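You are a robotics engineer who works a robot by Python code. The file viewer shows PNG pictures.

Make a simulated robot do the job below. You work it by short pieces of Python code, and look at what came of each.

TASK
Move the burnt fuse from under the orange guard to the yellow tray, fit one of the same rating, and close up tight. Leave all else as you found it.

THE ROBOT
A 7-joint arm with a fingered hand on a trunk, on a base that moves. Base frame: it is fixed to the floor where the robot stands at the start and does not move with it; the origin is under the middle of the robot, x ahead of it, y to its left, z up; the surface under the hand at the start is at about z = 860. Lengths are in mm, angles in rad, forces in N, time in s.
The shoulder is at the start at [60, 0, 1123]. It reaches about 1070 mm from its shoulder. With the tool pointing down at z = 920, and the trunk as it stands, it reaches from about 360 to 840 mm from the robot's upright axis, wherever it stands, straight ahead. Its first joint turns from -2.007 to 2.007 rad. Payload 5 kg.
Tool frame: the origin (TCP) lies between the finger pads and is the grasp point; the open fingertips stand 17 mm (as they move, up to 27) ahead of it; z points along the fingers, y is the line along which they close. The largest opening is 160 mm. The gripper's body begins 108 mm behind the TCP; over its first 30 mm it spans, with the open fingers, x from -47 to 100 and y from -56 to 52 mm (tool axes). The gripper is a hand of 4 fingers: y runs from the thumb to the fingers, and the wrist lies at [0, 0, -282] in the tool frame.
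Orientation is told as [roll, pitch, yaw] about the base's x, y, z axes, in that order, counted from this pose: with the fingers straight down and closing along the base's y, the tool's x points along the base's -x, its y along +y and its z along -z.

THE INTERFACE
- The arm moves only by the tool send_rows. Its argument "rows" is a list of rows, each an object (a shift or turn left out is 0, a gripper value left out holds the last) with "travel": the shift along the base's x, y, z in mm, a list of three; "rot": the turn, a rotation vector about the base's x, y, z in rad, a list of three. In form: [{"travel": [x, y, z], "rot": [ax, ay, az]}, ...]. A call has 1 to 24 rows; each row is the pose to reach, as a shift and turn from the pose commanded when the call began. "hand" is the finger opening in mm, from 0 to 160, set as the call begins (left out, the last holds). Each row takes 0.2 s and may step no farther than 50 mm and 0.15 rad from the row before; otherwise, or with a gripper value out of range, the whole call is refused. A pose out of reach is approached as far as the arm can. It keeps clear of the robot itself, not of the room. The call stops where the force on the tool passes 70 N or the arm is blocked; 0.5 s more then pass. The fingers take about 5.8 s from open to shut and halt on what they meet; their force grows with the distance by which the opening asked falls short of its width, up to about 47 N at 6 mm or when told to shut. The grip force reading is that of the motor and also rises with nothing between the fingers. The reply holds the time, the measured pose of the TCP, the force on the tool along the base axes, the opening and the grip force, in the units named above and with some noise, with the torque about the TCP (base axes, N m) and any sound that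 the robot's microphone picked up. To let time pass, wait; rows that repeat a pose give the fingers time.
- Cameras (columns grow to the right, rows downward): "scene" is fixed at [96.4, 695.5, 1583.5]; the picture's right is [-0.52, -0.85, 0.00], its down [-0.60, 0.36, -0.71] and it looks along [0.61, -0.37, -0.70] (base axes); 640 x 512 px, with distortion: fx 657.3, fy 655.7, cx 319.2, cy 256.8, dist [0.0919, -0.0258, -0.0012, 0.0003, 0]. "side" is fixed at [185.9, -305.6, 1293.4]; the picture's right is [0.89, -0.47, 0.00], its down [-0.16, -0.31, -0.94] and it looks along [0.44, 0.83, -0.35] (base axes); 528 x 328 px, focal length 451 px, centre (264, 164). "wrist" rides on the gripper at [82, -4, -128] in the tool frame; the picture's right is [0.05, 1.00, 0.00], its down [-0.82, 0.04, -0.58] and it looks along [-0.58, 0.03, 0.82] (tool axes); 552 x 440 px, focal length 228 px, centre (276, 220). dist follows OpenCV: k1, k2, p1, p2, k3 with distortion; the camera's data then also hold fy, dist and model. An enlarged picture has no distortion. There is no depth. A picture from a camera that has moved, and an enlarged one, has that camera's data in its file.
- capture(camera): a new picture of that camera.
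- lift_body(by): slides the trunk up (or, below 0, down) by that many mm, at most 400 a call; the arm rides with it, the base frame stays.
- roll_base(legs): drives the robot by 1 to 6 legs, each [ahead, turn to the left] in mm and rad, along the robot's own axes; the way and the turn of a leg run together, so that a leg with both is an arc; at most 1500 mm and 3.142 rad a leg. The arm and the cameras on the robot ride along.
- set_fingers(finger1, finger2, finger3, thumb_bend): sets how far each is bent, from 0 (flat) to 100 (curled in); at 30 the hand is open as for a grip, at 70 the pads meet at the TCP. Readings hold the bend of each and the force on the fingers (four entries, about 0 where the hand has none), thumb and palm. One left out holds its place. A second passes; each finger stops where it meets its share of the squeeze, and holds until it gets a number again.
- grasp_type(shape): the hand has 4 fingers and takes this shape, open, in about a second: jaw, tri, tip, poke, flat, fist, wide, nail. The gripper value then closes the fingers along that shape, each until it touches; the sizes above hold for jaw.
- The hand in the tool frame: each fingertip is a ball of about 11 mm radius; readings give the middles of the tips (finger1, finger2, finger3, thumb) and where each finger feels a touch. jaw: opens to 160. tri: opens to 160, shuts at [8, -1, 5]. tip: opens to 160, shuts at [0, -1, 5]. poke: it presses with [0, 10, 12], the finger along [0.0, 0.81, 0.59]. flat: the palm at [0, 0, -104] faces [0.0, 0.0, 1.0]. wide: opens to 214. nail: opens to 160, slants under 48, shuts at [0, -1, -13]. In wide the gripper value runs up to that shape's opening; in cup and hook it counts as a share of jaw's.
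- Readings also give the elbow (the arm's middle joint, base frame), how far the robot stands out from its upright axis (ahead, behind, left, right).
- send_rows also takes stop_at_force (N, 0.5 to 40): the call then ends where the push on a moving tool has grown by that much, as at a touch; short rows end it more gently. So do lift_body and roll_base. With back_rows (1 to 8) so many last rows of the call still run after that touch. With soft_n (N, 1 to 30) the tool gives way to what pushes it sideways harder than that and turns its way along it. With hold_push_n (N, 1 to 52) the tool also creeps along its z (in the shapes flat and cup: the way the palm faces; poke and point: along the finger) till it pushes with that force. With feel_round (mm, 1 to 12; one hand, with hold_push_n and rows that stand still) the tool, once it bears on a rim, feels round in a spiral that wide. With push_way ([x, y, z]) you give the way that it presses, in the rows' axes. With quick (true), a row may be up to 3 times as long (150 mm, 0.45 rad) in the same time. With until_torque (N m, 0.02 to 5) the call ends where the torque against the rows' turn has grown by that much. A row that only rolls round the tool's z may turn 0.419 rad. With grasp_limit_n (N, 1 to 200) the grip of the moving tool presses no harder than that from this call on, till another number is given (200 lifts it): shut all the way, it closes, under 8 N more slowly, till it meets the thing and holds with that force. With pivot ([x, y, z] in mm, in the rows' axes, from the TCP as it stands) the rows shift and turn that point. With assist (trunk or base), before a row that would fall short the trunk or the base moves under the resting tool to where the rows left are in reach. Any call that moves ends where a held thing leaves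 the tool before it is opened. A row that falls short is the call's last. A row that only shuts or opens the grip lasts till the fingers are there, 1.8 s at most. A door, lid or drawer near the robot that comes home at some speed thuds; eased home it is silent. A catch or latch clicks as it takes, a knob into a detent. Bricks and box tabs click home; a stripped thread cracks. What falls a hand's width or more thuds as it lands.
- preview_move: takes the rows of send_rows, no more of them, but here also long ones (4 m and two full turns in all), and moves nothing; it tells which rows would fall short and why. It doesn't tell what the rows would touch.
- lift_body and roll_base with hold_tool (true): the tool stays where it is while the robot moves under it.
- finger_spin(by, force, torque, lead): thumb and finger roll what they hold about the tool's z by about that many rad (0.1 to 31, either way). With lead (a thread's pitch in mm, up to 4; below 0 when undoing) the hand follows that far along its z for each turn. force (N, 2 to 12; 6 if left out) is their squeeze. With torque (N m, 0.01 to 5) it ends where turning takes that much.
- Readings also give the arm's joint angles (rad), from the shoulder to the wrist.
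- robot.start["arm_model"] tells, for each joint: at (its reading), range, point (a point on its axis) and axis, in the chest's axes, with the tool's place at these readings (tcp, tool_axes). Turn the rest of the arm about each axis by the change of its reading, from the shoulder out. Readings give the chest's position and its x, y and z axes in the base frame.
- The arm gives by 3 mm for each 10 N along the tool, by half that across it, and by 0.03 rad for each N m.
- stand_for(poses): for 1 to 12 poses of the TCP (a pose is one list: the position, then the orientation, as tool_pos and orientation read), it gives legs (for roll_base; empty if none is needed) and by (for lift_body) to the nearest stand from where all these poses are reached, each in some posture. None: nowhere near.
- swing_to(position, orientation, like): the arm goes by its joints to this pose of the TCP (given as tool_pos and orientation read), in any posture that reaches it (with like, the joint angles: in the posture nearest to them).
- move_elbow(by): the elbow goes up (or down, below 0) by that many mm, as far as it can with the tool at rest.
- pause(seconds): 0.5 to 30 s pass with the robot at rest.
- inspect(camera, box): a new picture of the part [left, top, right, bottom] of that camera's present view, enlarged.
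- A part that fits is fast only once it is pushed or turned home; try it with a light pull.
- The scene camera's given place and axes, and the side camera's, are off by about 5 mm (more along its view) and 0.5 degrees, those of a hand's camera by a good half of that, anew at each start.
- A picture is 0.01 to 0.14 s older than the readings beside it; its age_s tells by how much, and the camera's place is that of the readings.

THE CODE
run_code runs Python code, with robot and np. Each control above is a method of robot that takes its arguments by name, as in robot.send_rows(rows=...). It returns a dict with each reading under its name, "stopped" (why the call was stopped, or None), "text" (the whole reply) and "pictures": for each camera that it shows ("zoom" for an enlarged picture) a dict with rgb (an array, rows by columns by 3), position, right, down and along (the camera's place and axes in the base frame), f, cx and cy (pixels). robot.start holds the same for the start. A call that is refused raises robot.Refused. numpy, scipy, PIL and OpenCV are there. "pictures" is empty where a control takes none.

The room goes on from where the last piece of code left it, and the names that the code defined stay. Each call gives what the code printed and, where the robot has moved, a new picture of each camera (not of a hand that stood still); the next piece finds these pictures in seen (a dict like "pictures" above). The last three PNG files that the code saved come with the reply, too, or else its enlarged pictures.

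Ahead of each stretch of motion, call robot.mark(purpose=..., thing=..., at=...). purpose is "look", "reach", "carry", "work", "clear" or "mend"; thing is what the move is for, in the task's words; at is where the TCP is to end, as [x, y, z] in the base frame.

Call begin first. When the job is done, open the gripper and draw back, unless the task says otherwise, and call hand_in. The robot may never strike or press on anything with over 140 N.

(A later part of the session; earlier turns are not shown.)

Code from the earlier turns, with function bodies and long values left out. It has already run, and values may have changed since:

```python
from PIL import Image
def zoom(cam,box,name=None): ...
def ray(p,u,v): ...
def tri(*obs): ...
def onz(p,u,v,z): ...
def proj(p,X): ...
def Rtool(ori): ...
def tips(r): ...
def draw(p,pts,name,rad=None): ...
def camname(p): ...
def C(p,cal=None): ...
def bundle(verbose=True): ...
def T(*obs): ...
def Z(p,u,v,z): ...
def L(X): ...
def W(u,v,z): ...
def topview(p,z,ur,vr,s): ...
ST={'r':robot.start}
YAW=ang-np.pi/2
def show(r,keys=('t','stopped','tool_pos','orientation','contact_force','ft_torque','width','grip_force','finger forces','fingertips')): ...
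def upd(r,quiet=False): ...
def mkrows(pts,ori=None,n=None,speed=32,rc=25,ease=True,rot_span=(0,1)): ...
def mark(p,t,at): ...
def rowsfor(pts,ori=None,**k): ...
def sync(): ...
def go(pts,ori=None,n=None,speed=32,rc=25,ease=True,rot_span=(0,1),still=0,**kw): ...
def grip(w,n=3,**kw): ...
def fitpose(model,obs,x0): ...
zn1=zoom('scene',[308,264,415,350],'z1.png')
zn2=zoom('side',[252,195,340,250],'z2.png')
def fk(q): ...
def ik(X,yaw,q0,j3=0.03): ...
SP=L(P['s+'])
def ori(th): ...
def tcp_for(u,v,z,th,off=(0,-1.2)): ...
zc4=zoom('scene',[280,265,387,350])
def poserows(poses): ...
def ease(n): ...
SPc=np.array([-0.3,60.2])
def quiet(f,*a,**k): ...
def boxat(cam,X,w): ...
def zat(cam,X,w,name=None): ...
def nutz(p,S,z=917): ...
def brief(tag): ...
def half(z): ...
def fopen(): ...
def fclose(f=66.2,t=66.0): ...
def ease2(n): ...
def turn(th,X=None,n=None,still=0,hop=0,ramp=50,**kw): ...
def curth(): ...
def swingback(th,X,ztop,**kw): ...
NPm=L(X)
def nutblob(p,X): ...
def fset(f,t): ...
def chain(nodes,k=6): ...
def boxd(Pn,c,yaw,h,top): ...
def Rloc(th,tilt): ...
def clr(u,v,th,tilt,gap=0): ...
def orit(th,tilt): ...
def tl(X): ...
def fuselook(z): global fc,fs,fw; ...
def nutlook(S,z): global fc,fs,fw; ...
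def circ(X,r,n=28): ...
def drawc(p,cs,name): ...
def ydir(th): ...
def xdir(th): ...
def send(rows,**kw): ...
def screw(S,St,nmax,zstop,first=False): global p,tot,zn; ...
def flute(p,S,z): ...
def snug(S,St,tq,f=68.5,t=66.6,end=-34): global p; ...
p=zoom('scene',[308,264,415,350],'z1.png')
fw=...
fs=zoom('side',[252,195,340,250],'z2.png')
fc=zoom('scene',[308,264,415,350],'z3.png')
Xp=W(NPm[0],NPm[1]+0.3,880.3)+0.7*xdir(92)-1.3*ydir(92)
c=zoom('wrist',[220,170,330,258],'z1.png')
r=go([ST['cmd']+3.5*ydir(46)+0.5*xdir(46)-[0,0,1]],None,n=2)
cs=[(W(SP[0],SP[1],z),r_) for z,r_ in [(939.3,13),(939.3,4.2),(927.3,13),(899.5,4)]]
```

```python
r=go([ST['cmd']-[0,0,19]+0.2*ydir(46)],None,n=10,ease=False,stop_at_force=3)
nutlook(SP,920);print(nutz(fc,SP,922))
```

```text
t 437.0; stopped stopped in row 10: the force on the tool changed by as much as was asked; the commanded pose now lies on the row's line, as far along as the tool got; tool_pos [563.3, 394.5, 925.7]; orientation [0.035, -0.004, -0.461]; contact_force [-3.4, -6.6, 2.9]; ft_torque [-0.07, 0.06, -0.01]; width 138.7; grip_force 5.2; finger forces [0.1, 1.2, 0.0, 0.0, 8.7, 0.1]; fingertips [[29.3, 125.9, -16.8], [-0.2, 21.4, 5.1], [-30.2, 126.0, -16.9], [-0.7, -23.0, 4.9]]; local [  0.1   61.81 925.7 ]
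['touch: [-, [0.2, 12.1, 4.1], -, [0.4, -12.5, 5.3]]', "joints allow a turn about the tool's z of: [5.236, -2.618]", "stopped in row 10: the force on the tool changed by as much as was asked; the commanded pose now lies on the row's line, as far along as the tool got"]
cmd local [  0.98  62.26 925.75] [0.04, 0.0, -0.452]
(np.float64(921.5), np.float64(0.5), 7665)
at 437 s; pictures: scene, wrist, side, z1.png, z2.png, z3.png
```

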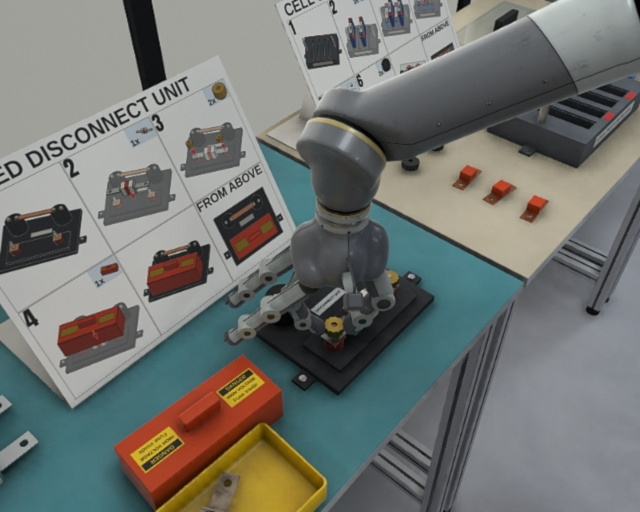

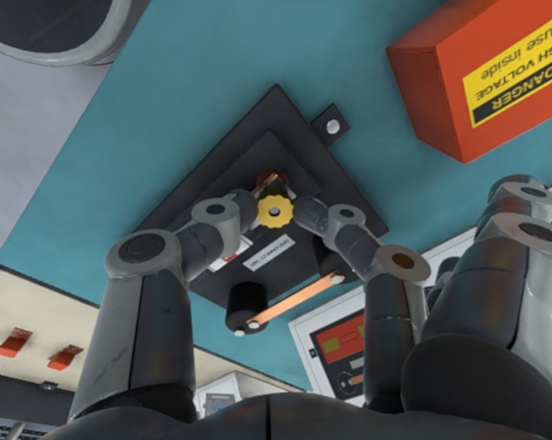

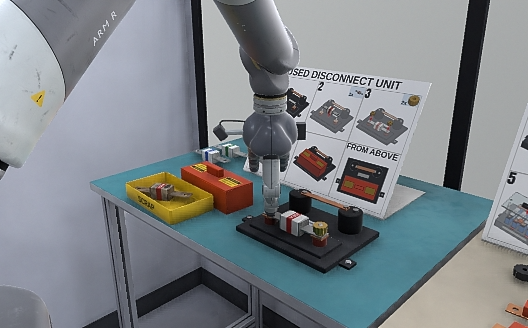

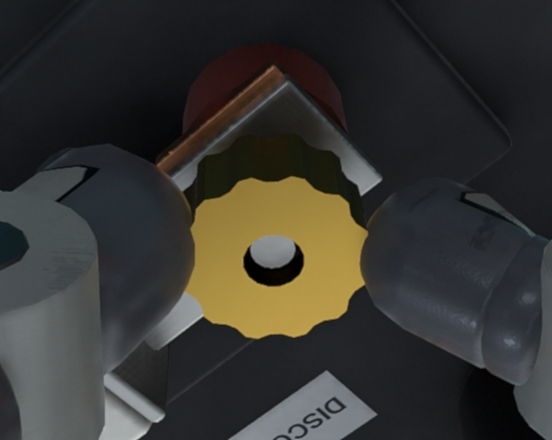

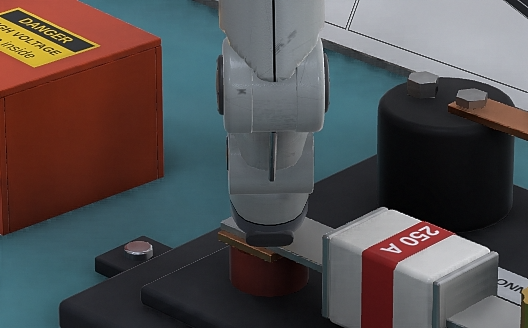

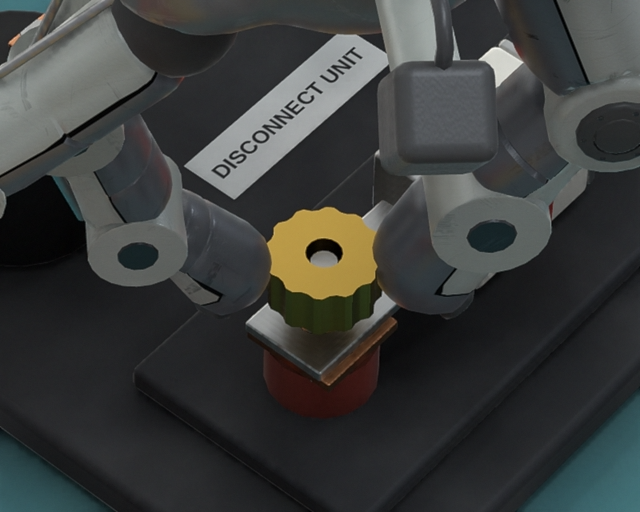

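```python
mark('work','left thumb nut',W(*SPc,916))
ST['cmd']=ST['cmd']-np.array([0,0,1.0])
zn=921.5;tot=0;ERR=[]
screw(SP,(-0.4,60.1),5,916.7)
print(np.array(ERR));Image.fromarray(p['rgb']).save('z1.png')
```

```text
0 921.5 (np.float64(921.6), np.float64(1.6), 7941)
turn 441.9 [ -0.68  60.39 918.7 ] F [-1.6, -0.5, -0.1] Tz 0.03 ff [0.0, 8.4, 0.1, 0.1, 9.3, 0.0] [0.1, 20.9, 5.4] [-0.3, -21.9, 4.2] ['touch: [-, [-0.5, 13.3, 6.3], -, [-0.1, -12.4, 4.1]]']
96 921.22 (np.float64(921.25), np.float64(1.5), 7945)
turn 447.3 [ -0.94  60.58 920.5 ] F [-2.3, 1.3, 2.4] Tz 0.05 ff [0.0, 12.1, 0.0, 0.1, 14.6, 0.0] [-0.2, 21.0, 7.5] [0.2, -20.9, 5.4] ['touch: [-, [0.5, 13.2, 7.2], -, [-0.8, -12.4, 4.3]]']
191 920.9 (np.float64(920.9), np.float64(1.5), 7946)
turn 452.9 [ -1.45  60.95 920.1 ] F [-0.5, 1.8, -0.4] Tz 0.06 ff [0.0, 7.3, 0.0, 0.1, 8.9, 0.0] [-0.3, 21.9, 7.1] [0.1, -22.1, 4.2] ['touch: [-, [-0.4, 14.3, 6.9], -, [-0.9, -11.9, 4.6]]']
284 920.58 (np.float64(920.6), np.float64(1.6), 7935)
turn 458.4 [ -0.4   60.93 919.7 ] F [-2.0, 0.9, 1.2] Tz 0.03 ff [0.1, 6.4, 0.0, 0.1, 8.1, 0.0] [0.4, 21.6, 7.1] [-0.4, -21.6, 6.5] ['touch: [-, [0.6, 12.8, 7.3], -, [-0.1, -12.5, 5.7]]']
374 920.28 (np.float64(920.3), np.float64(1.6), 7928)
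turn 463.8 [  0.1   60.87 920.7 ] F [0.0, -0.3, 0.2] Tz 0.02 ff [0.0, 5.6, 0.1, 0.0, 5.0, 0.0] [0.0, 21.8, 6.5] [-0.8, -22.9, 4.8] ['touch: [-, [0.1, 13.4, 6.7], -, [-0.1, -11.5, 5.1]]']
[[ 0.48 -0.59  0.6 ]
 [-1.36  1.17  0.78]
 [ 0.63  0.51 -0.9 ]
 [ 0.09  1.11  0.02]
 [ 0.48 -0.91 -0.28]]
at 464 s; pictures: scene, wrist, side, z1.png
```

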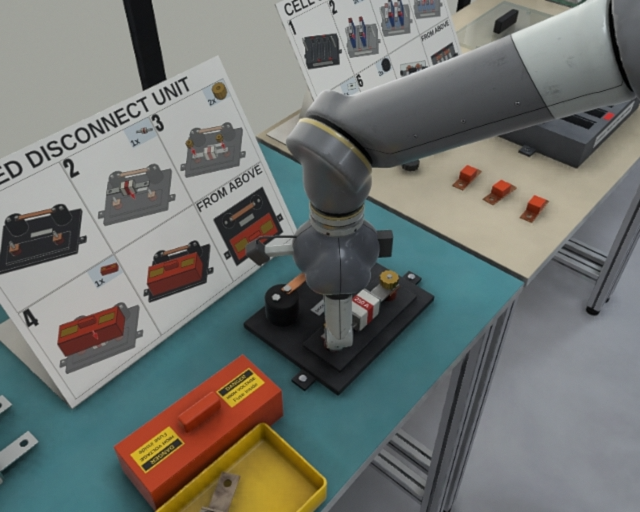

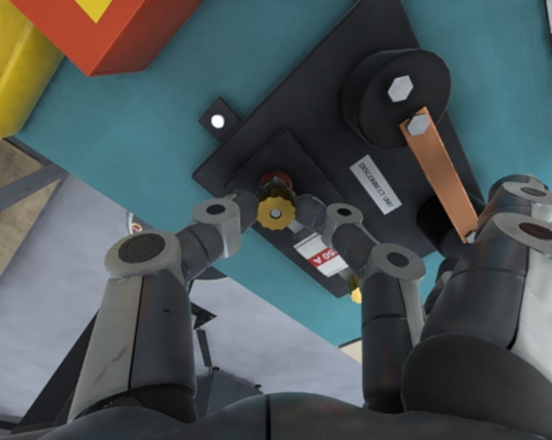

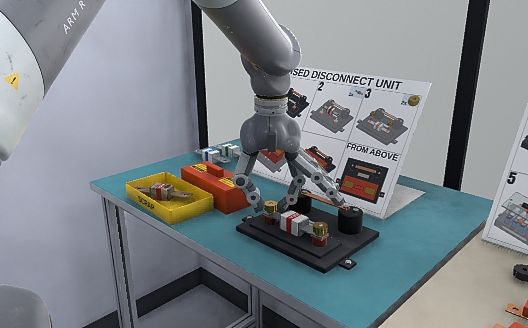

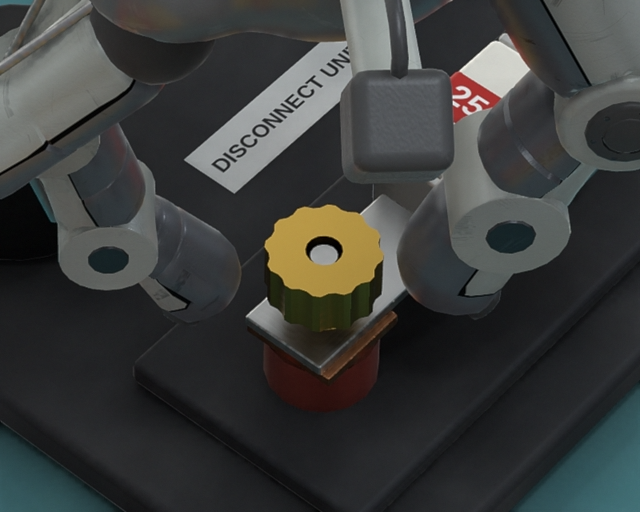

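```python
ERR=[];print(nutz(zn1,SP,916.6),nutz(zc4,SP,916.6))
screw(SP,(-0.4,60.0),16,916.56)
print(np.array(ERR).mean(0),zn,tot);Image.fromarray(p['rgb']).save('z1.png');fs=zoom('side',[252,195,340,250],'z2.png');print(nutz(fs,SP,zn),nutz(zn2,SP,916.6),flute(fs,SP,916.7),flute(p,SP,zn+0.25))
```

```text
(np.float64(916.55), np.float64(1.9), 7934) (np.float64(916.55), np.float64(1.8), 8022)
462 919.98 (np.float64(920.0), np.float64(1.6), 7925)
turn 469.2 [ -0.05  59.76 918.6 ] F [0.8, 0.5, 0.3] Tz 0.06 ff [0.0, 5.1, 0.0, 0.0, 4.3, 0.0] [0.4, 19.7, 7.3] [0.1, -23.4, 3.5] ['touch: [-, [-1.4, 12.2, 7.8], -, [0.0, -13.0, 3.8]]']
548 919.69 (np.float64(919.7), np.float64(1.5), 7909)
turn 474.4 [ -0.53  60.55 918.8 ] F [0.7, 1.9, -1.2] Tz 0.09 ff [0.0, 8.2, 0.0, 0.1, 8.0, 0.0] [0.3, 20.2, 7.2] [0.0, -23.0, 4.3] ['touch: [-, [-1.0, 12.9, 6.5], -, [0.3, -13.2, 3.4]]']
631 919.41 (np.float64(919.4), np.float64(1.5), 7923)
turn 479.4 [ -1.18  59.5  917.8 ] F [0.5, -0.7, 0.9] Tz 0.01 ff [0.0, 5.6, 0.1, 0.0, 4.9, 0.0] [-0.1, 20.8, 7.7] [-1.1, -23.2, 4.1] ['touch: [-, [0.1, 13.1, 8.2], -, [-0.4, -12.4, 4.0]]']
712 919.12 (np.float64(919.2), np.float64(1.6), 7927)
turn 484.9 [  0.2   60.84 919.1 ] F [-2.1, 0.9, -0.9] Tz 0.03 ff [0.0, 11.6, 0.1, 0.0, 13.9, 0.0] [0.8, 21.9, 7.1] [0.1, -20.6, 4.2] ['touch: [-, [0.2, 14.7, 6.9], -, [0.3, -11.7, 4.4]]']
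791 918.89 (np.float64(918.9), np.float64(1.5), 7919)
turn 490.0 [  1.12  60.11 917.2 ] F [-0.8, 1.1, 1.1] Tz 0.01 ff [0.0, 3.7, 0.0, 0.1, 5.4, 0.1] [0.3, 21.3, 7.1] [0.1, -23.4, 3.2] ['touch: [-, [-0.2, 12.6, 7.7], -, [-0.9, -11.6, 3.7]]']
869 918.62 (np.float64(918.65), np.float64(1.5), 7908)
turn 495.0 [ -0.49  60.32 918.2 ] F [-0.4, -0.6, -0.8] Tz 0.04 ff [0.0, 3.7, 0.0, 0.0, 3.9, 0.1] [0.2, 21.5, 6.7] [0.2, -23.5, 4.7] ['touch: [-, [-1.7, 13.7, 8.2], -, [1.3, -12.0, 4.9]]']
945 918.37 (np.float64(918.35), np.float64(1.5), 7908)
turn 500.3 [  0.61  60.17 917.3 ] F [1.7, 0.0, 1.4] Tz 0.08 ff [0.0, 5.7, 0.0, 0.1, 4.3, 0.0] [0.5, 21.0, 6.1] [-0.1, -24.0, 4.0] ['touch: [-, [-2.0, 15.3, 12.5], -, [-1.2, -13.2, 3.9]]']
1020 918.1 (np.float64(918.15), np.float64(1.5), 7915)
turn 505.5 [  0.38  61.72 917.3 ] F [-0.1, 1.0, 0.7] Tz 0.08 ff [0.1, 10.7, 0.1, 0.0, 9.9, 0.0] [0.5, 20.6, 6.1] [-0.2, -22.7, 3.8] ['touch: [-, [-3.0, 14.9, 8.7], -, [0.6, -13.0, 4.4]]']
1094 917.87 (np.float64(917.9), np.float64(1.5), 7908)
turn 510.6 [ -0.08  59.35 917.6 ] F [0.7, -0.7, -0.2] Tz 0.06 ff [0.0, 6.7, 0.0, 0.0, 6.4, 0.0] [0.6, 21.9, 6.8] [0.2, -23.6, 4.2] ['touch: [-, [-1.4, 12.6, 7.7], -, [-0.1, -11.6, 3.3]]']
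1166 917.63 (np.float64(917.65), np.float64(1.5), 7902)
turn 515.8 [  0.27  60.08 918.2 ] F [-0.8, -0.8, 0.0] Tz 0.03 ff [0.0, 4.1, 0.1, 0.0, 3.7, 0.0] [0.5, 22.0, 7.3] [0.3, -23.3, 5.3] ['touch: [-, [0.6, 13.6, 7.6], -, [-0.2, -11.2, 5.1]]']
1238 917.39 (np.float64(917.4), np.float64(1.5), 7893)
turn 520.9 [ -0.15  61.37 916.7 ] F [-2.5, 0.5, -1.2] Tz 0.04 ff [0.1, 12.4, 0.1, 0.0, 14.6, 0.0] [0.4, 21.1, 6.7] [-0.4, -21.6, 5.1] ['touch: [-, [0.5, 14.2, 6.6], -, [-1.7, -12.7, 4.8]]']
1310 917.15 (np.float64(917.2), np.float64(1.5), 7897)
turn 526.2 [  0.58  61.03 917.2 ] F [-1.0, -0.7, -0.2] Tz -0.01 ff [0.0, 3.4, 0.1, 0.0, 4.9, 0.0] [-0.3, 21.9, 6.7] [0.2, -22.9, 4.6] ['touch: [-, [-1.1, 13.0, 6.8], -, [1.1, -11.6, 5.3]]']
1382 916.92 (np.float64(916.9), np.float64(1.5), 7905)
turn 531.4 [ -0.78  61.37 915.7 ] F [-2.2, 0.7, 0.3] Tz 0.04 ff [0.1, 4.7, 0.1, 0.0, 6.5, 0.0] [0.1, 22.5, 6.5] [0.2, -22.2, 4.5] ['touch: [-, [-0.4, 12.6, 6.6], -, [-0.5, -12.5, 4.2]]']
[-0.    0.24 -0.26] 916.6614671624877 1453.9545375174346
(np.float64(916.85), np.float64(0.9), 1891) (np.float64(916.75), np.float64(0.6), 1979) (12, 12.2) (12, 18.7)
at 531 s; pictures: scene, wrist, side, z1.png, z2.png
```

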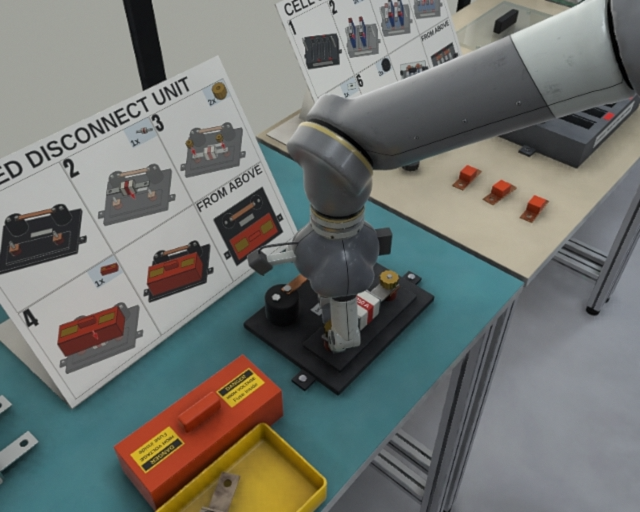

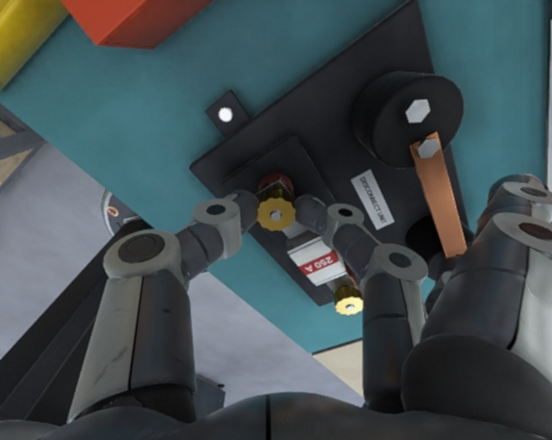

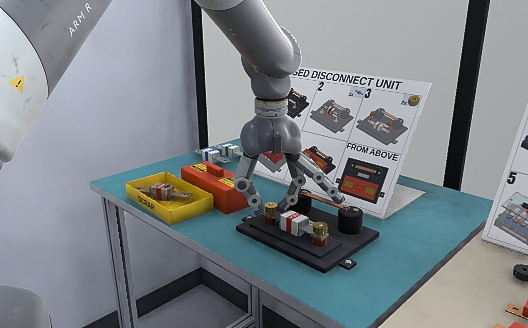

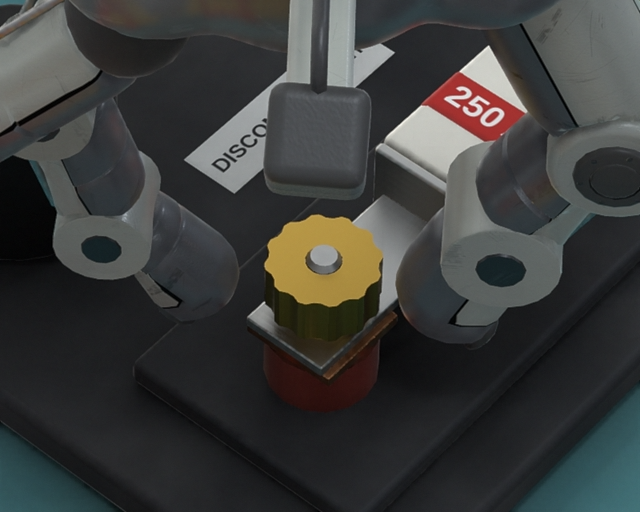

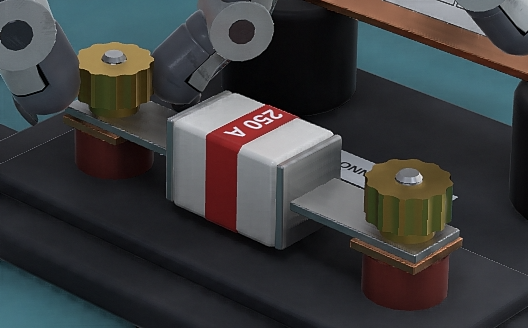

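```python
fopen();quiet(turn,10,W(-0.3,60.0,916.2))
fclose(69,66.2);brief('close')
r=turn(-30,W(-0.3,60.0,916.0),n=7,until_torque=0.2)
fs=zoom('side',[252,195,340,250]);print(nutz(fs,SP,916.7),flute(fs,SP,916.7))
fopen()
Xn=W(-0.45,60.0,914.5)
r=swingback(-148,Xn+0.8*ydir(-148),934,hand=33,grasp_limit_n=30);print(r['joint angles'])
fw=zoom('wrist',[220,170,330,258],'z1.png');p=zat('scene',W(SP[0],SP[1],918),107,'z2.png');print(nutz(p,SP,916.6),flute(p,SP,916.6))
```

```text
close 534.6 [ -1.76  60.95 916.4 ] F [-3.4, -2.3, 1.2] Tz -0.01 ff [0.0, 13.4, 0.0, 0.0, 17.4, 0.0] [-0.9, 21.1, 10.6] [-0.5, -21.2, 5.1] ['touch: [-, [-1.2, 14.1, 10.0], -, [0.6, -12.2, 5.7]]']
t 536.2; stopped None; tool_pos [562.3, 394.0, 917.0]; orientation [0.003, -0.003, -1.782]; contact_force [-2.0, 1.4, -0.4]; ft_torque [-0.06, -0.2, 0.06]; width 136.6; grip_force 15.1; finger forces [0.0, 13.5, 0.1, 0.1, 16.0, 0.1]; fingertips [[29.3, 125.9, -16.8], [-0.3, 23.0, 11.7], [-30.2, 126.0, -16.9], [0.0, -20.9, 4.1]]; local [ -1.01  61.65 917.  ]
['touch: [-, [-1.0, 14.9, 11.8], -, [-0.9, -10.5, 4.1]]', "joints allow a turn about the tool's z of: [3.84, -4.014]"]
cmd local [ -0.3  60.  916. ] [0.0, 0.0, -1.779]
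(np.float64(916.7), np.float64(1.5), 1862) (12, 2.5)
t 539.4; stopped None; tool_pos [562.3, 390.4, 916.0]; orientation [-0.004, -0.003, 2.43]; contact_force [-0.7, -0.1, 0.4]; ft_torque [0.0, -0.01, -0.04]; width 33.5; grip_force 0.0; finger forces [0.1, 0.0, 0.0, 0.1, 0.0, 0.0]; fingertips [[30.8, 124.5, -15.5], [0.3, 26.9, 6.7], [-30.4, 124.5, -14.6], [0.0, -30.1, 4.3]]; local [ -2.12  58.23 916.  ]
["joints allow a turn about the tool's z of: [1.745, -5.934]"]
cmd local [ -1.13  59.58 914.5 ] [0.0, 0.0, 2.445]
[-0.976, 0.784, -0.48, 1.435, 0.07, 1.192, 2.36]
(np.float64(916.55), np.float64(1.5), 7879) (12, 2.1)
at 539 s; pictures: scene, wrist, side, z1.png, z2.png
```

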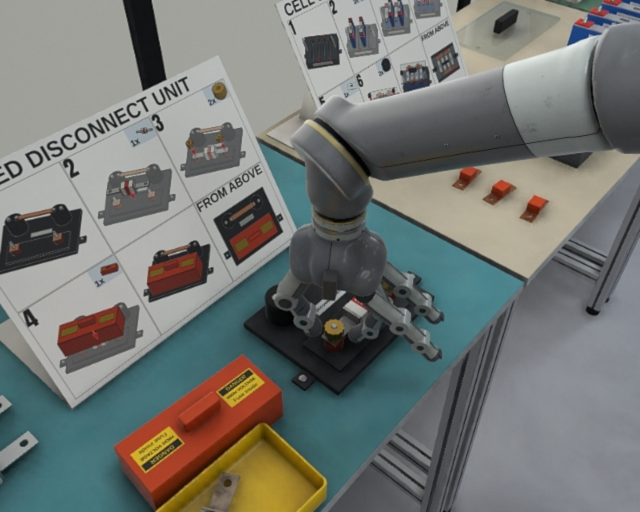

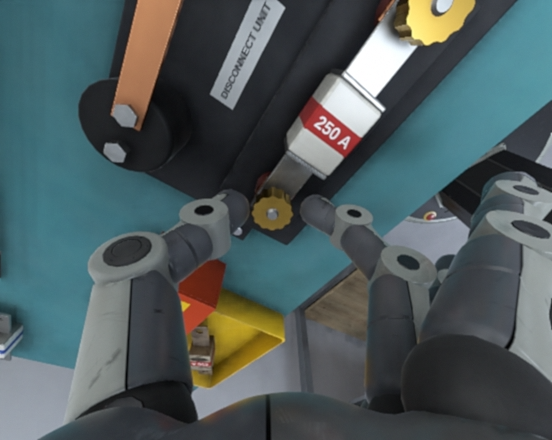

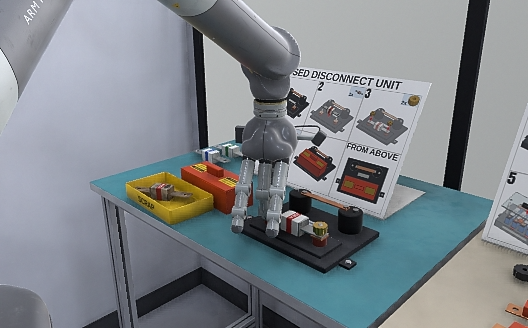

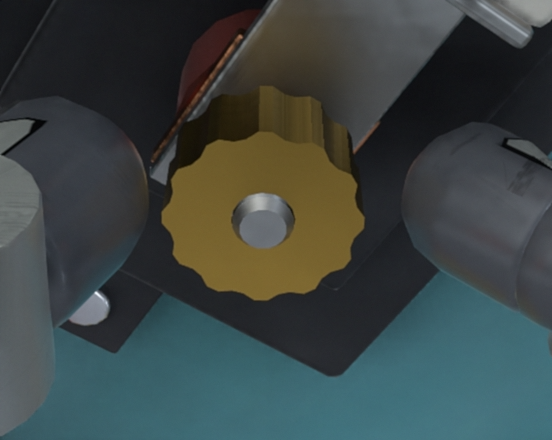

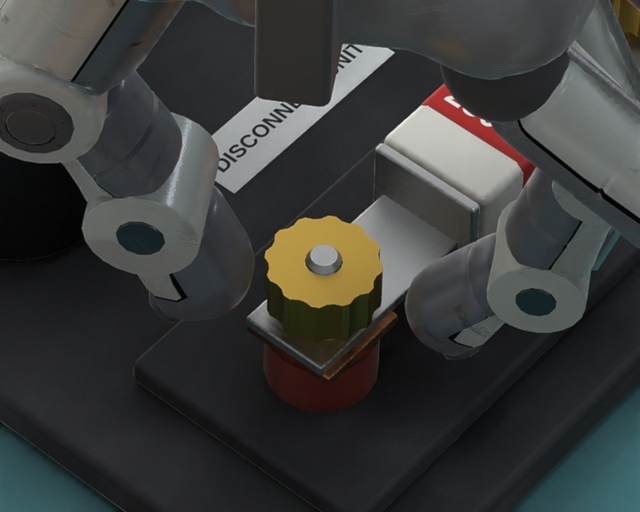

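```python
Xn=Xn-1.0*ydir(-148)+0.9*xdir(-148)
r=quiet(go,[Xn+0.8*ydir(-148)],ori(-148),n=1)
r=grip(0,n=2,grasp_limit_n=30)
fw=zoom('wrist',[220,170,330,258],'z1.png')
if min(r['finger forces'][1],r['finger forces'][4])>12:
    r=turn(-178,Xn+0.8*ydir(-178),n=11,until_torque=0.3);print(curth(),r['joint angles'])
    fw=zoom('wrist',[220,170,330,258],'z2.png');p=zat('scene',W(SP[0],SP[1],918),107,'z3.png');print(nutz(p,SP,916.6),flute(p,SP,916.5))
```

```text
t 541.5; stopped None; tool_pos [563.7, 391.5, 913.4]; orientation [0.0, -0.002, 2.434]; contact_force [0.4, -0.8, 1.4]; ft_torque [-0.06, 0.02, -0.02]; width 20.6; grip_force 29.9; finger forces [0.0, 26.8, 0.0, 0.0, 26.6, 0.1]; fingertips [[29.8, 108.2, -2.9], [0.4, 19.2, 6.2], [-29.7, 107.2, -2.9], [0.3, -22.8, 2.5]]; local [ -0.45  58.84 913.4 ]
['mean force: [-0.05, -0.52, -0.01]', 'touch: [-, [-0.9, 11.6, 6.5], -, [0.6, -13.2, 4.1]]', "joints allow a turn about the tool's z of: [1.745, -5.934]"]
cmd local [  0.2   59.34 914.5 ] [0.0, 0.0, 2.445]
t 544.1; stopped None; tool_pos [563.4, 391.6, 913.4]; orientation [0.0, 0.004, 1.907]; contact_force [-1.1, -4.0, 0.2]; ft_torque [-0.03, 0.12, 0.02]; width 20.6; grip_force 30.0; finger forces [0.1, 28.8, 0.0, 0.0, 26.0, 0.0]; fingertips [[30.1, 94.4, 3.4], [-0.9, 20.2, 6.2], [-30.5, 93.8, 4.0], [-0.1, -22.1, 3.1]]; local [ -0.71  59.03 913.4 ]
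['touch: [-, [-1.2, 13.3, 5.7], -, [0.1, -13.2, 2.6]]', "joints allow a turn about the tool's z of: [1.222, -6.283]"]
cmd local [  0.08  59.74 914.5 ] [0.0, 0.0, 1.921]
-178.0 [-1.056, 0.829, -0.616, 1.422, 0.164, 1.237, 2.801]
(np.float64(916.2), np.float64(3.1), 7660) (12, 1.6)
at 544 s; pictures: scene, wrist, side, z1.png, z2.png, z3.png
```

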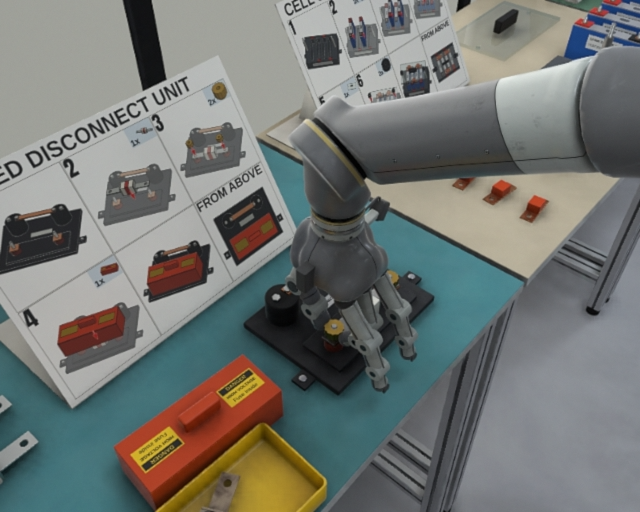

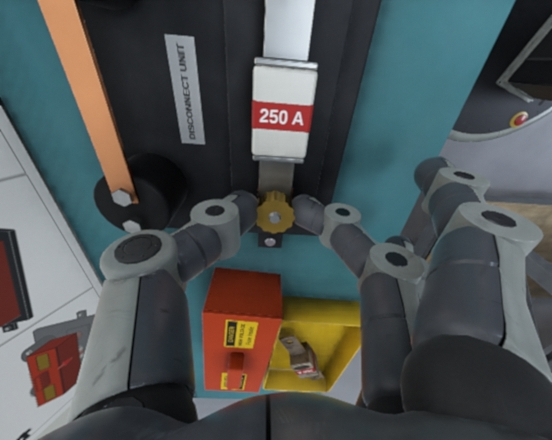

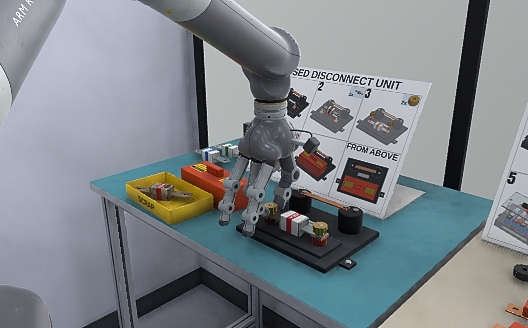

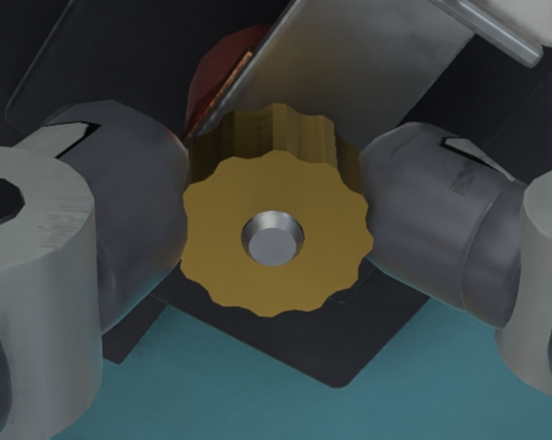

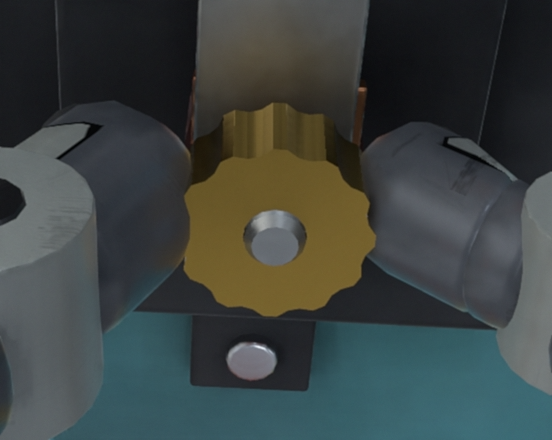

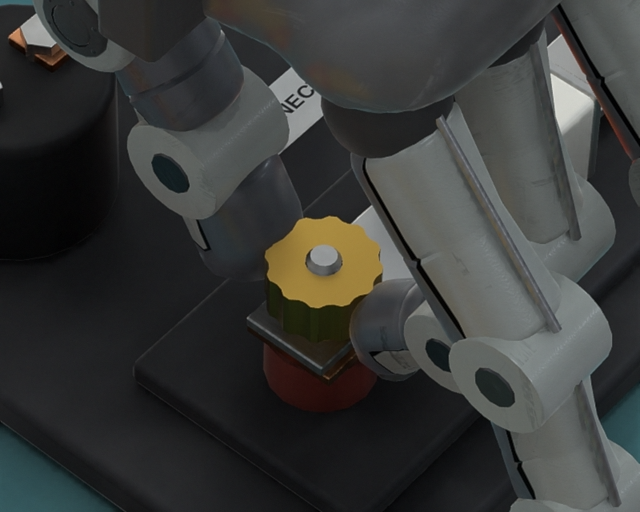

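```python
def hard(Xn,a,b,tq,S,lim=30):
    global p
    r=quiet(grip,33,n=1);brief('open')
    r=quiet(turn,a,Xn+0.8*ydir(a),n=4)
    p=zat('scene',W(S[0],S[1],918),107);print('before',nutz(p,S,916.5),flute(p,S,916.5))
    r=quiet(grip,0,n=1,grasp_limit_n=lim);brief('close');zoom('wrist',[220,170,330,258],'z1.png')
    if min(r['finger forces'][1],r['finger forces'][4])>12:
        r=turn(b,Xn+0.8*ydir(b),n=11,until_torque=tq);print(curth())
        zoom('wrist',[220,170,330,258],'z2.png');p=zat('scene',W(S[0],S[1],918),107,'z3.png');print(nutz(p,S,916.5),flute(p,S,916.4))
    return r
Xn=W(-0.3,59.9,914.8)
r=hard(Xn,-147,-179,0.3,SP)
```

```text
open 545.5 [  0.58  60.71 914.4 ] F [-0.2, 0.2, -0.4] Tz 0.01 ff [0.1, 0.0, 0.1, 0.0, 0.1, 0.0] [0.3, 27.0, 6.3] [-0.6, -29.1, 3.7] []
before (np.float64(916.55), np.float64(1.4), 7874) (12, 1.3)
close 548.8 [ -1.15  59.59 913.2 ] F [0.0, 2.1, -0.9] Tz 0.12 ff [0.0, 27.2, 0.0, 0.0, 28.9, 0.1] [0.3, 18.9, 5.7] [-0.3, -22.6, 3.4] ['touch: [-, [-2.0, 11.9, 6.2], -, [1.1, -14.3, 4.0]]']
t 551.5; stopped None; tool_pos [562.8, 393.1, 913.7]; orientation [-0.006, 0.001, 1.897]; contact_force [0.1, 3.3, 0.9]; ft_torque [-0.02, 0.06, 0.05]; width 19.1; grip_force 29.9; finger forces [0.0, 27.5, 0.0, 0.0, 27.9, 0.0]; fingertips [[30.0, 97.9, 3.9], [0.3, 18.9, 5.7], [-30.2, 98.0, 3.9], [-0.3, -22.6, 3.4]]; local [ -0.81  60.64 913.7 ]
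['touch: [-, [0.0, 12.1, 5.5], -, [0.1, -12.9, 3.5]]', "joints allow a turn about the tool's z of: [1.222, -6.283]"]
cmd local [ -1.1   59.89 914.8 ] [0.0, 0.0, 1.904]
-179.0
(np.float64(916.15), np.float64(3.2), 7622) (12, 16.8)
at 551 s; pictures: scene, wrist, side, z1.png, z2.png, z3.png
```

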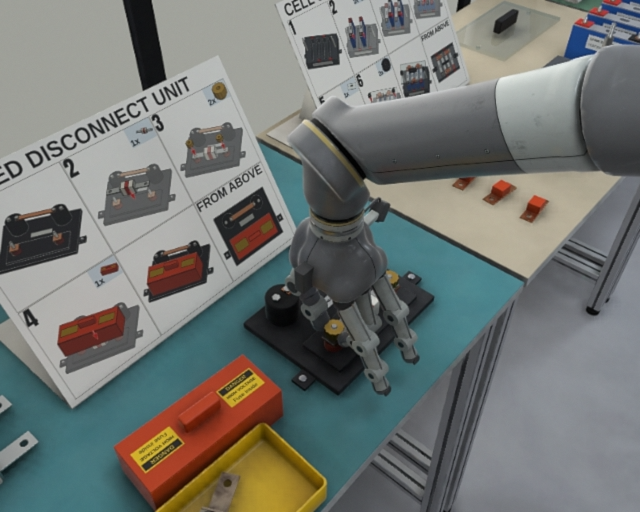

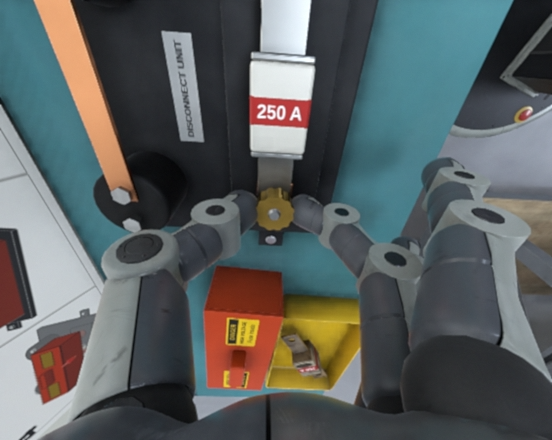

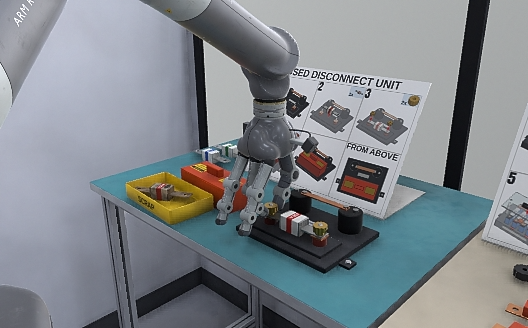

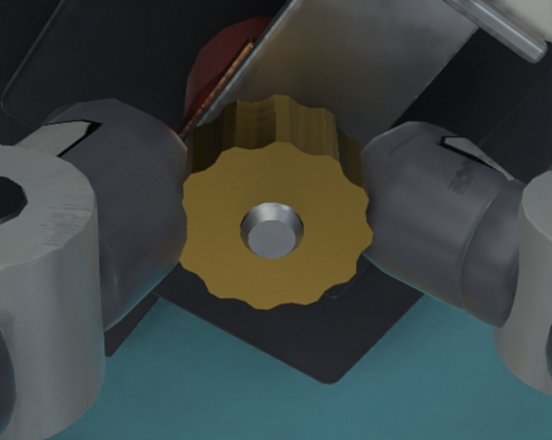

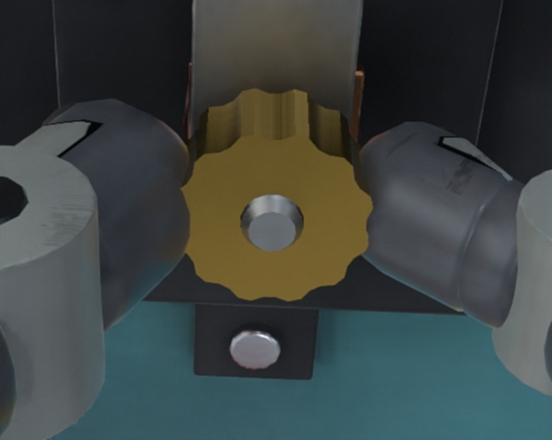

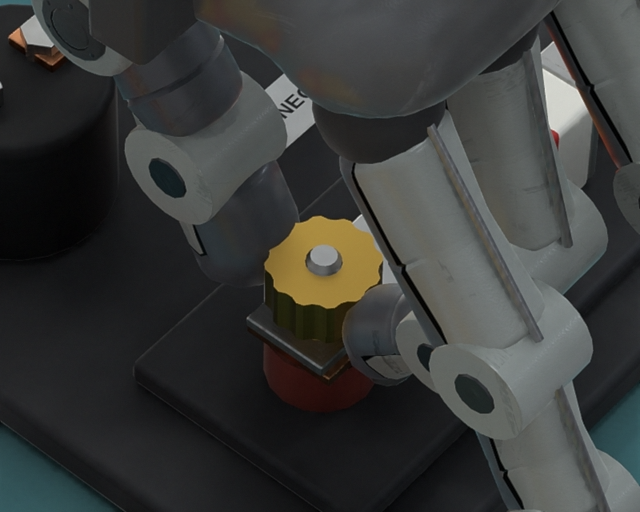

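```python
r=hard(Xn,-149,-179,0.3,SP)
```

```text
open 553.0 [ -0.86  58.87 916.2 ] F [0.3, -0.5, 0.0] Tz 0.02 ff [0.1, 0.1, 0.0, 0.1, 0.1, 0.0] [0.7, 26.7, 6.8] [-0.9, -29.1, 5.2] []
before (np.float64(916.5), np.float64(1.4), 7882) (12, 16.9)
close 555.7 [ -1.12  58.74 915.8 ] F [-0.3, -0.5, -0.5] Tz -0.07 ff [0.1, 28.5, 0.0, 0.0, 29.4, 0.2] [-0.1, 18.0, 5.4] [0.0, -23.5, 3.7] ['touch: [-, [-0.3, 10.9, 5.9], -, [0.1, -14.0, 4.1]]']
t 559.2; stopped stopped in row 8: the torque grew by the amount asked; the commanded pose is now the measured one; tool_pos [563.1, 391.5, 915.9]; orientation [0.001, 0.001, 2.079]; contact_force [0.3, -0.6, 0.6]; ft_torque [-0.05, 0.01, 0.18]; width 19.0; grip_force 30.1; finger forces [0.0, 30.3, 0.0, 0.0, 30.2, 0.0]; fingertips [[29.6, 100.3, 3.6], [0.0, 19.9, 5.8], [-30.4, 100.2, 2.5], [0.0, -23.5, 3.7]]; local [ -1.02  59.03 915.9 ]
['touch: [-, [-0.9, 11.3, 5.9], -, [0.8, -14.0, 4.7]]', "joints allow a turn about the tool's z of: [1.396, -6.283]", 'stopped in row 8: the torque grew by the amount asked; the commanded pose is now the measured one']
cmd local [ -1.02  59.03 915.9 ] [0.001, 0.001, 2.079]
-168.97407572245368
(np.float64(916.2), np.float64(3.1), 7593) (12, 5.3)
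at 559 s; pictures: scene, wrist, side, z1.png, z2.png, z3.png
```

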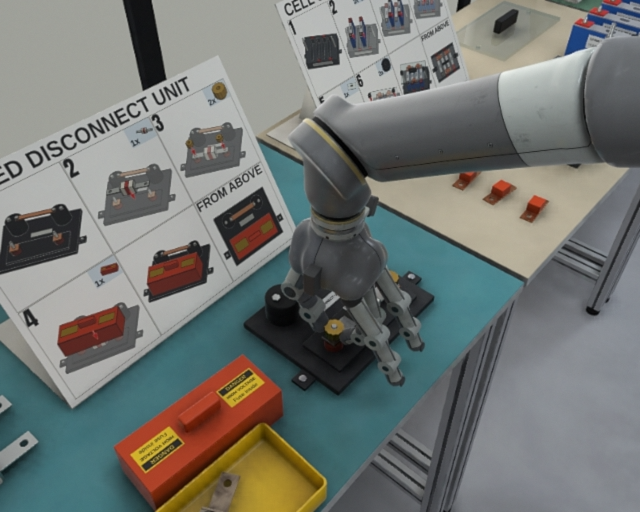

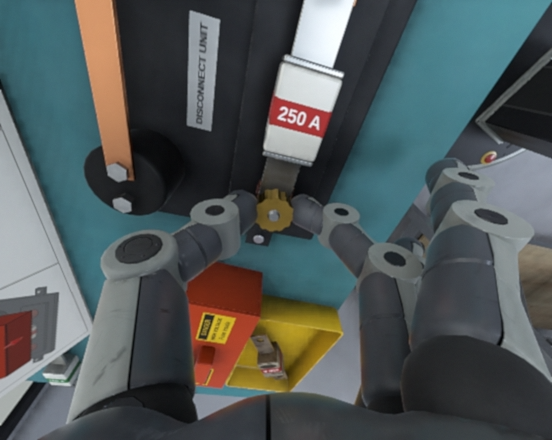

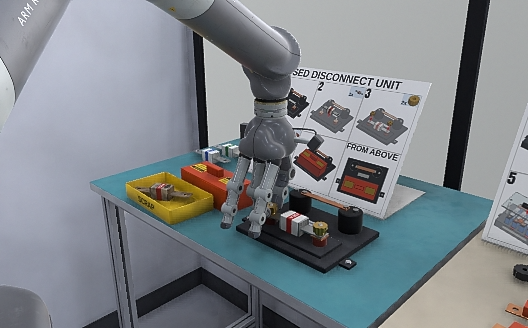

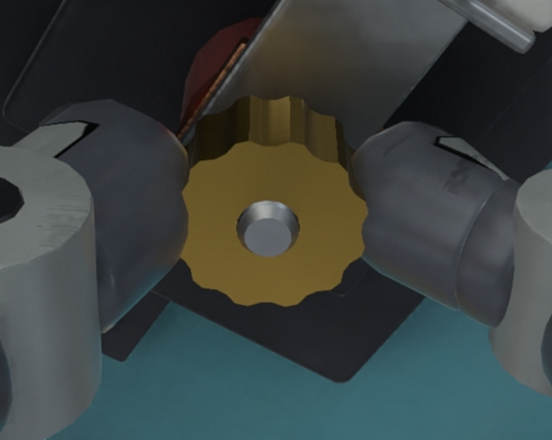

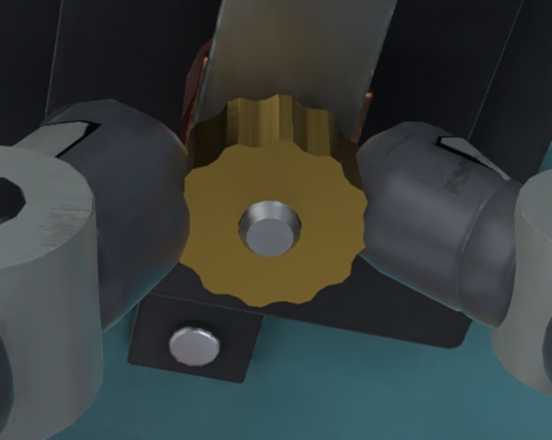

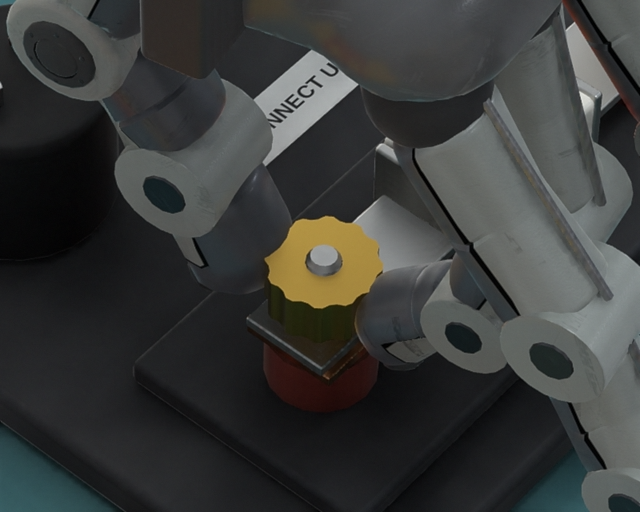

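```python
r=turn(-178,None,n=6,until_torque=0.2);print(curth())
zoom('wrist',[220,170,330,258],'z2.png');p=zat('scene',W(SP[0],SP[1],918),107,'z3.png');print(nutz(p,SP,916.5),flute(p,SP,916.4))
```

```text
t 561.9; stopped None; tool_pos [561.6, 392.4, 914.4]; orientation [0.007, 0.002, 1.926]; contact_force [-0.1, -0.9, -0.4]; ft_torque [-0.02, 0.01, 0.35]; width 19.0; grip_force 30.2; finger forces [0.0, 32.1, 0.0, 0.0, 31.8, 0.0]; fingertips [[29.6, 100.3, 3.6], [0.0, 19.9, 5.8], [-30.4, 100.2, 2.5], [0.0, -23.5, 3.7]]; local [ -2.17  60.35 914.4 ]
['touch: [-, [-0.8, 11.7, 6.3], -, [-0.2, -13.3, 4.2]]', "joints allow a turn about the tool's z of: [1.396, -6.283]"]
cmd local [ -1.02  59.03 915.9 ] [0.0, 0.0, 1.921]
-178.0
(np.float64(916.1), np.float64(3.4), 7551) (12, 0.1)
at 562 s; pictures: scene, wrist, side, z2.png, z3.png
```

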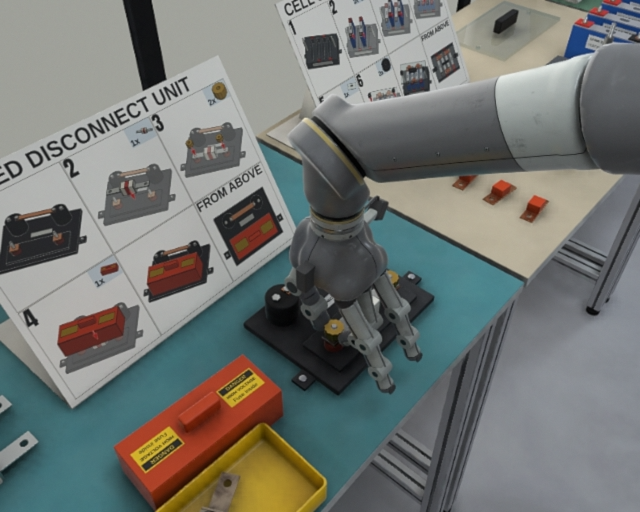

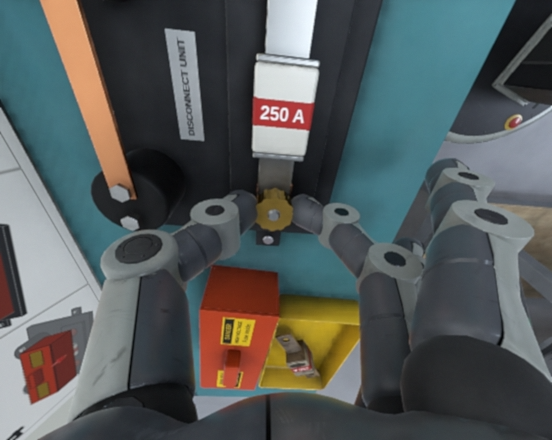

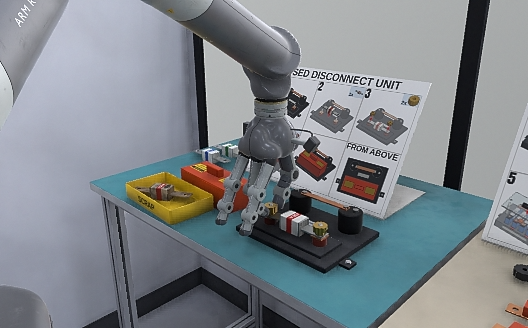

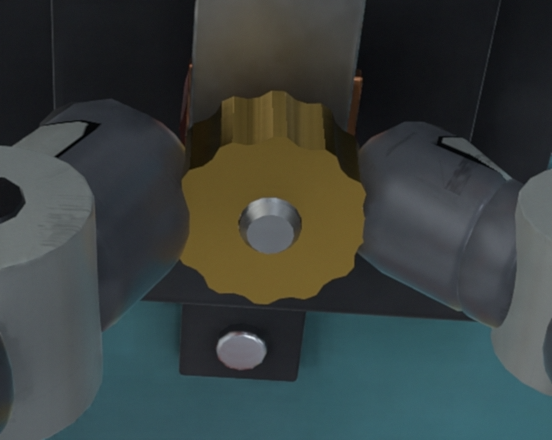

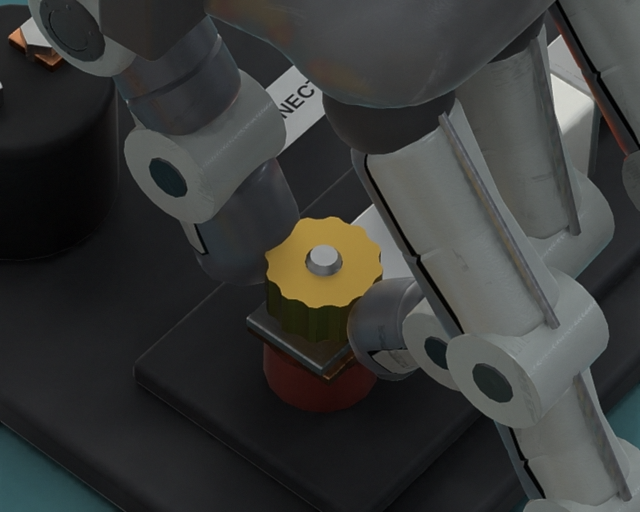

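```python
def curth():
    t=(np.degrees(ST['cori'][2]-YAW)+180)%360-180;j=ST['r']['joint angles'][6]
    if j>1.5 and t>90: t-=360
    if j<-1.5 and t<-90: t+=360
    return t
r=turn(-187,None,n=6,until_torque=0.16,grasp_limit_n=42);print(curth(),r['joint angles'])
zoom('wrist',[220,170,330,258],'z2.png');p=zat('scene',W(SP[0],SP[1],918),107,'z3.png');print(nutz(p,SP,916.5),flute(p,SP,916.4))
```

```text
t 563.8; stopped None; tool_pos [563.2, 389.5, 914.2]; orientation [0.007, -0.001, 1.757]; contact_force [0.9, -3.8, -0.6]; ft_torque [-0.05, 0.06, -0.07]; width 19.1; grip_force 42.1; finger forces [0.0, 37.8, 0.1, 0.1, 38.4, 0.1]; fingertips [[29.9, 94.5, 4.7], [0.0, 17.9, 6.0], [-29.9, 95.2, 5.1], [0.4, -22.1, 3.5]]; local [ -1.55  57.09 914.2 ]
['touch: [-, [-2.6, 12.0, 6.6], -, [-3.3, -13.6, 2.8]]', "joints allow a turn about the tool's z of: [1.222, -6.283]"]
cmd local [ -1.02  59.03 915.9 ] [0.0, 0.0, 1.764]
-186.99999999999994 [-1.131, 0.876, -0.759, 1.422, 0.272, 1.3, 2.852]
(np.float64(914.8), np.float64(1.8), 5747) (12, 24.5)
at 564 s; pictures: scene, wrist, side, z2.png, z3.png
```

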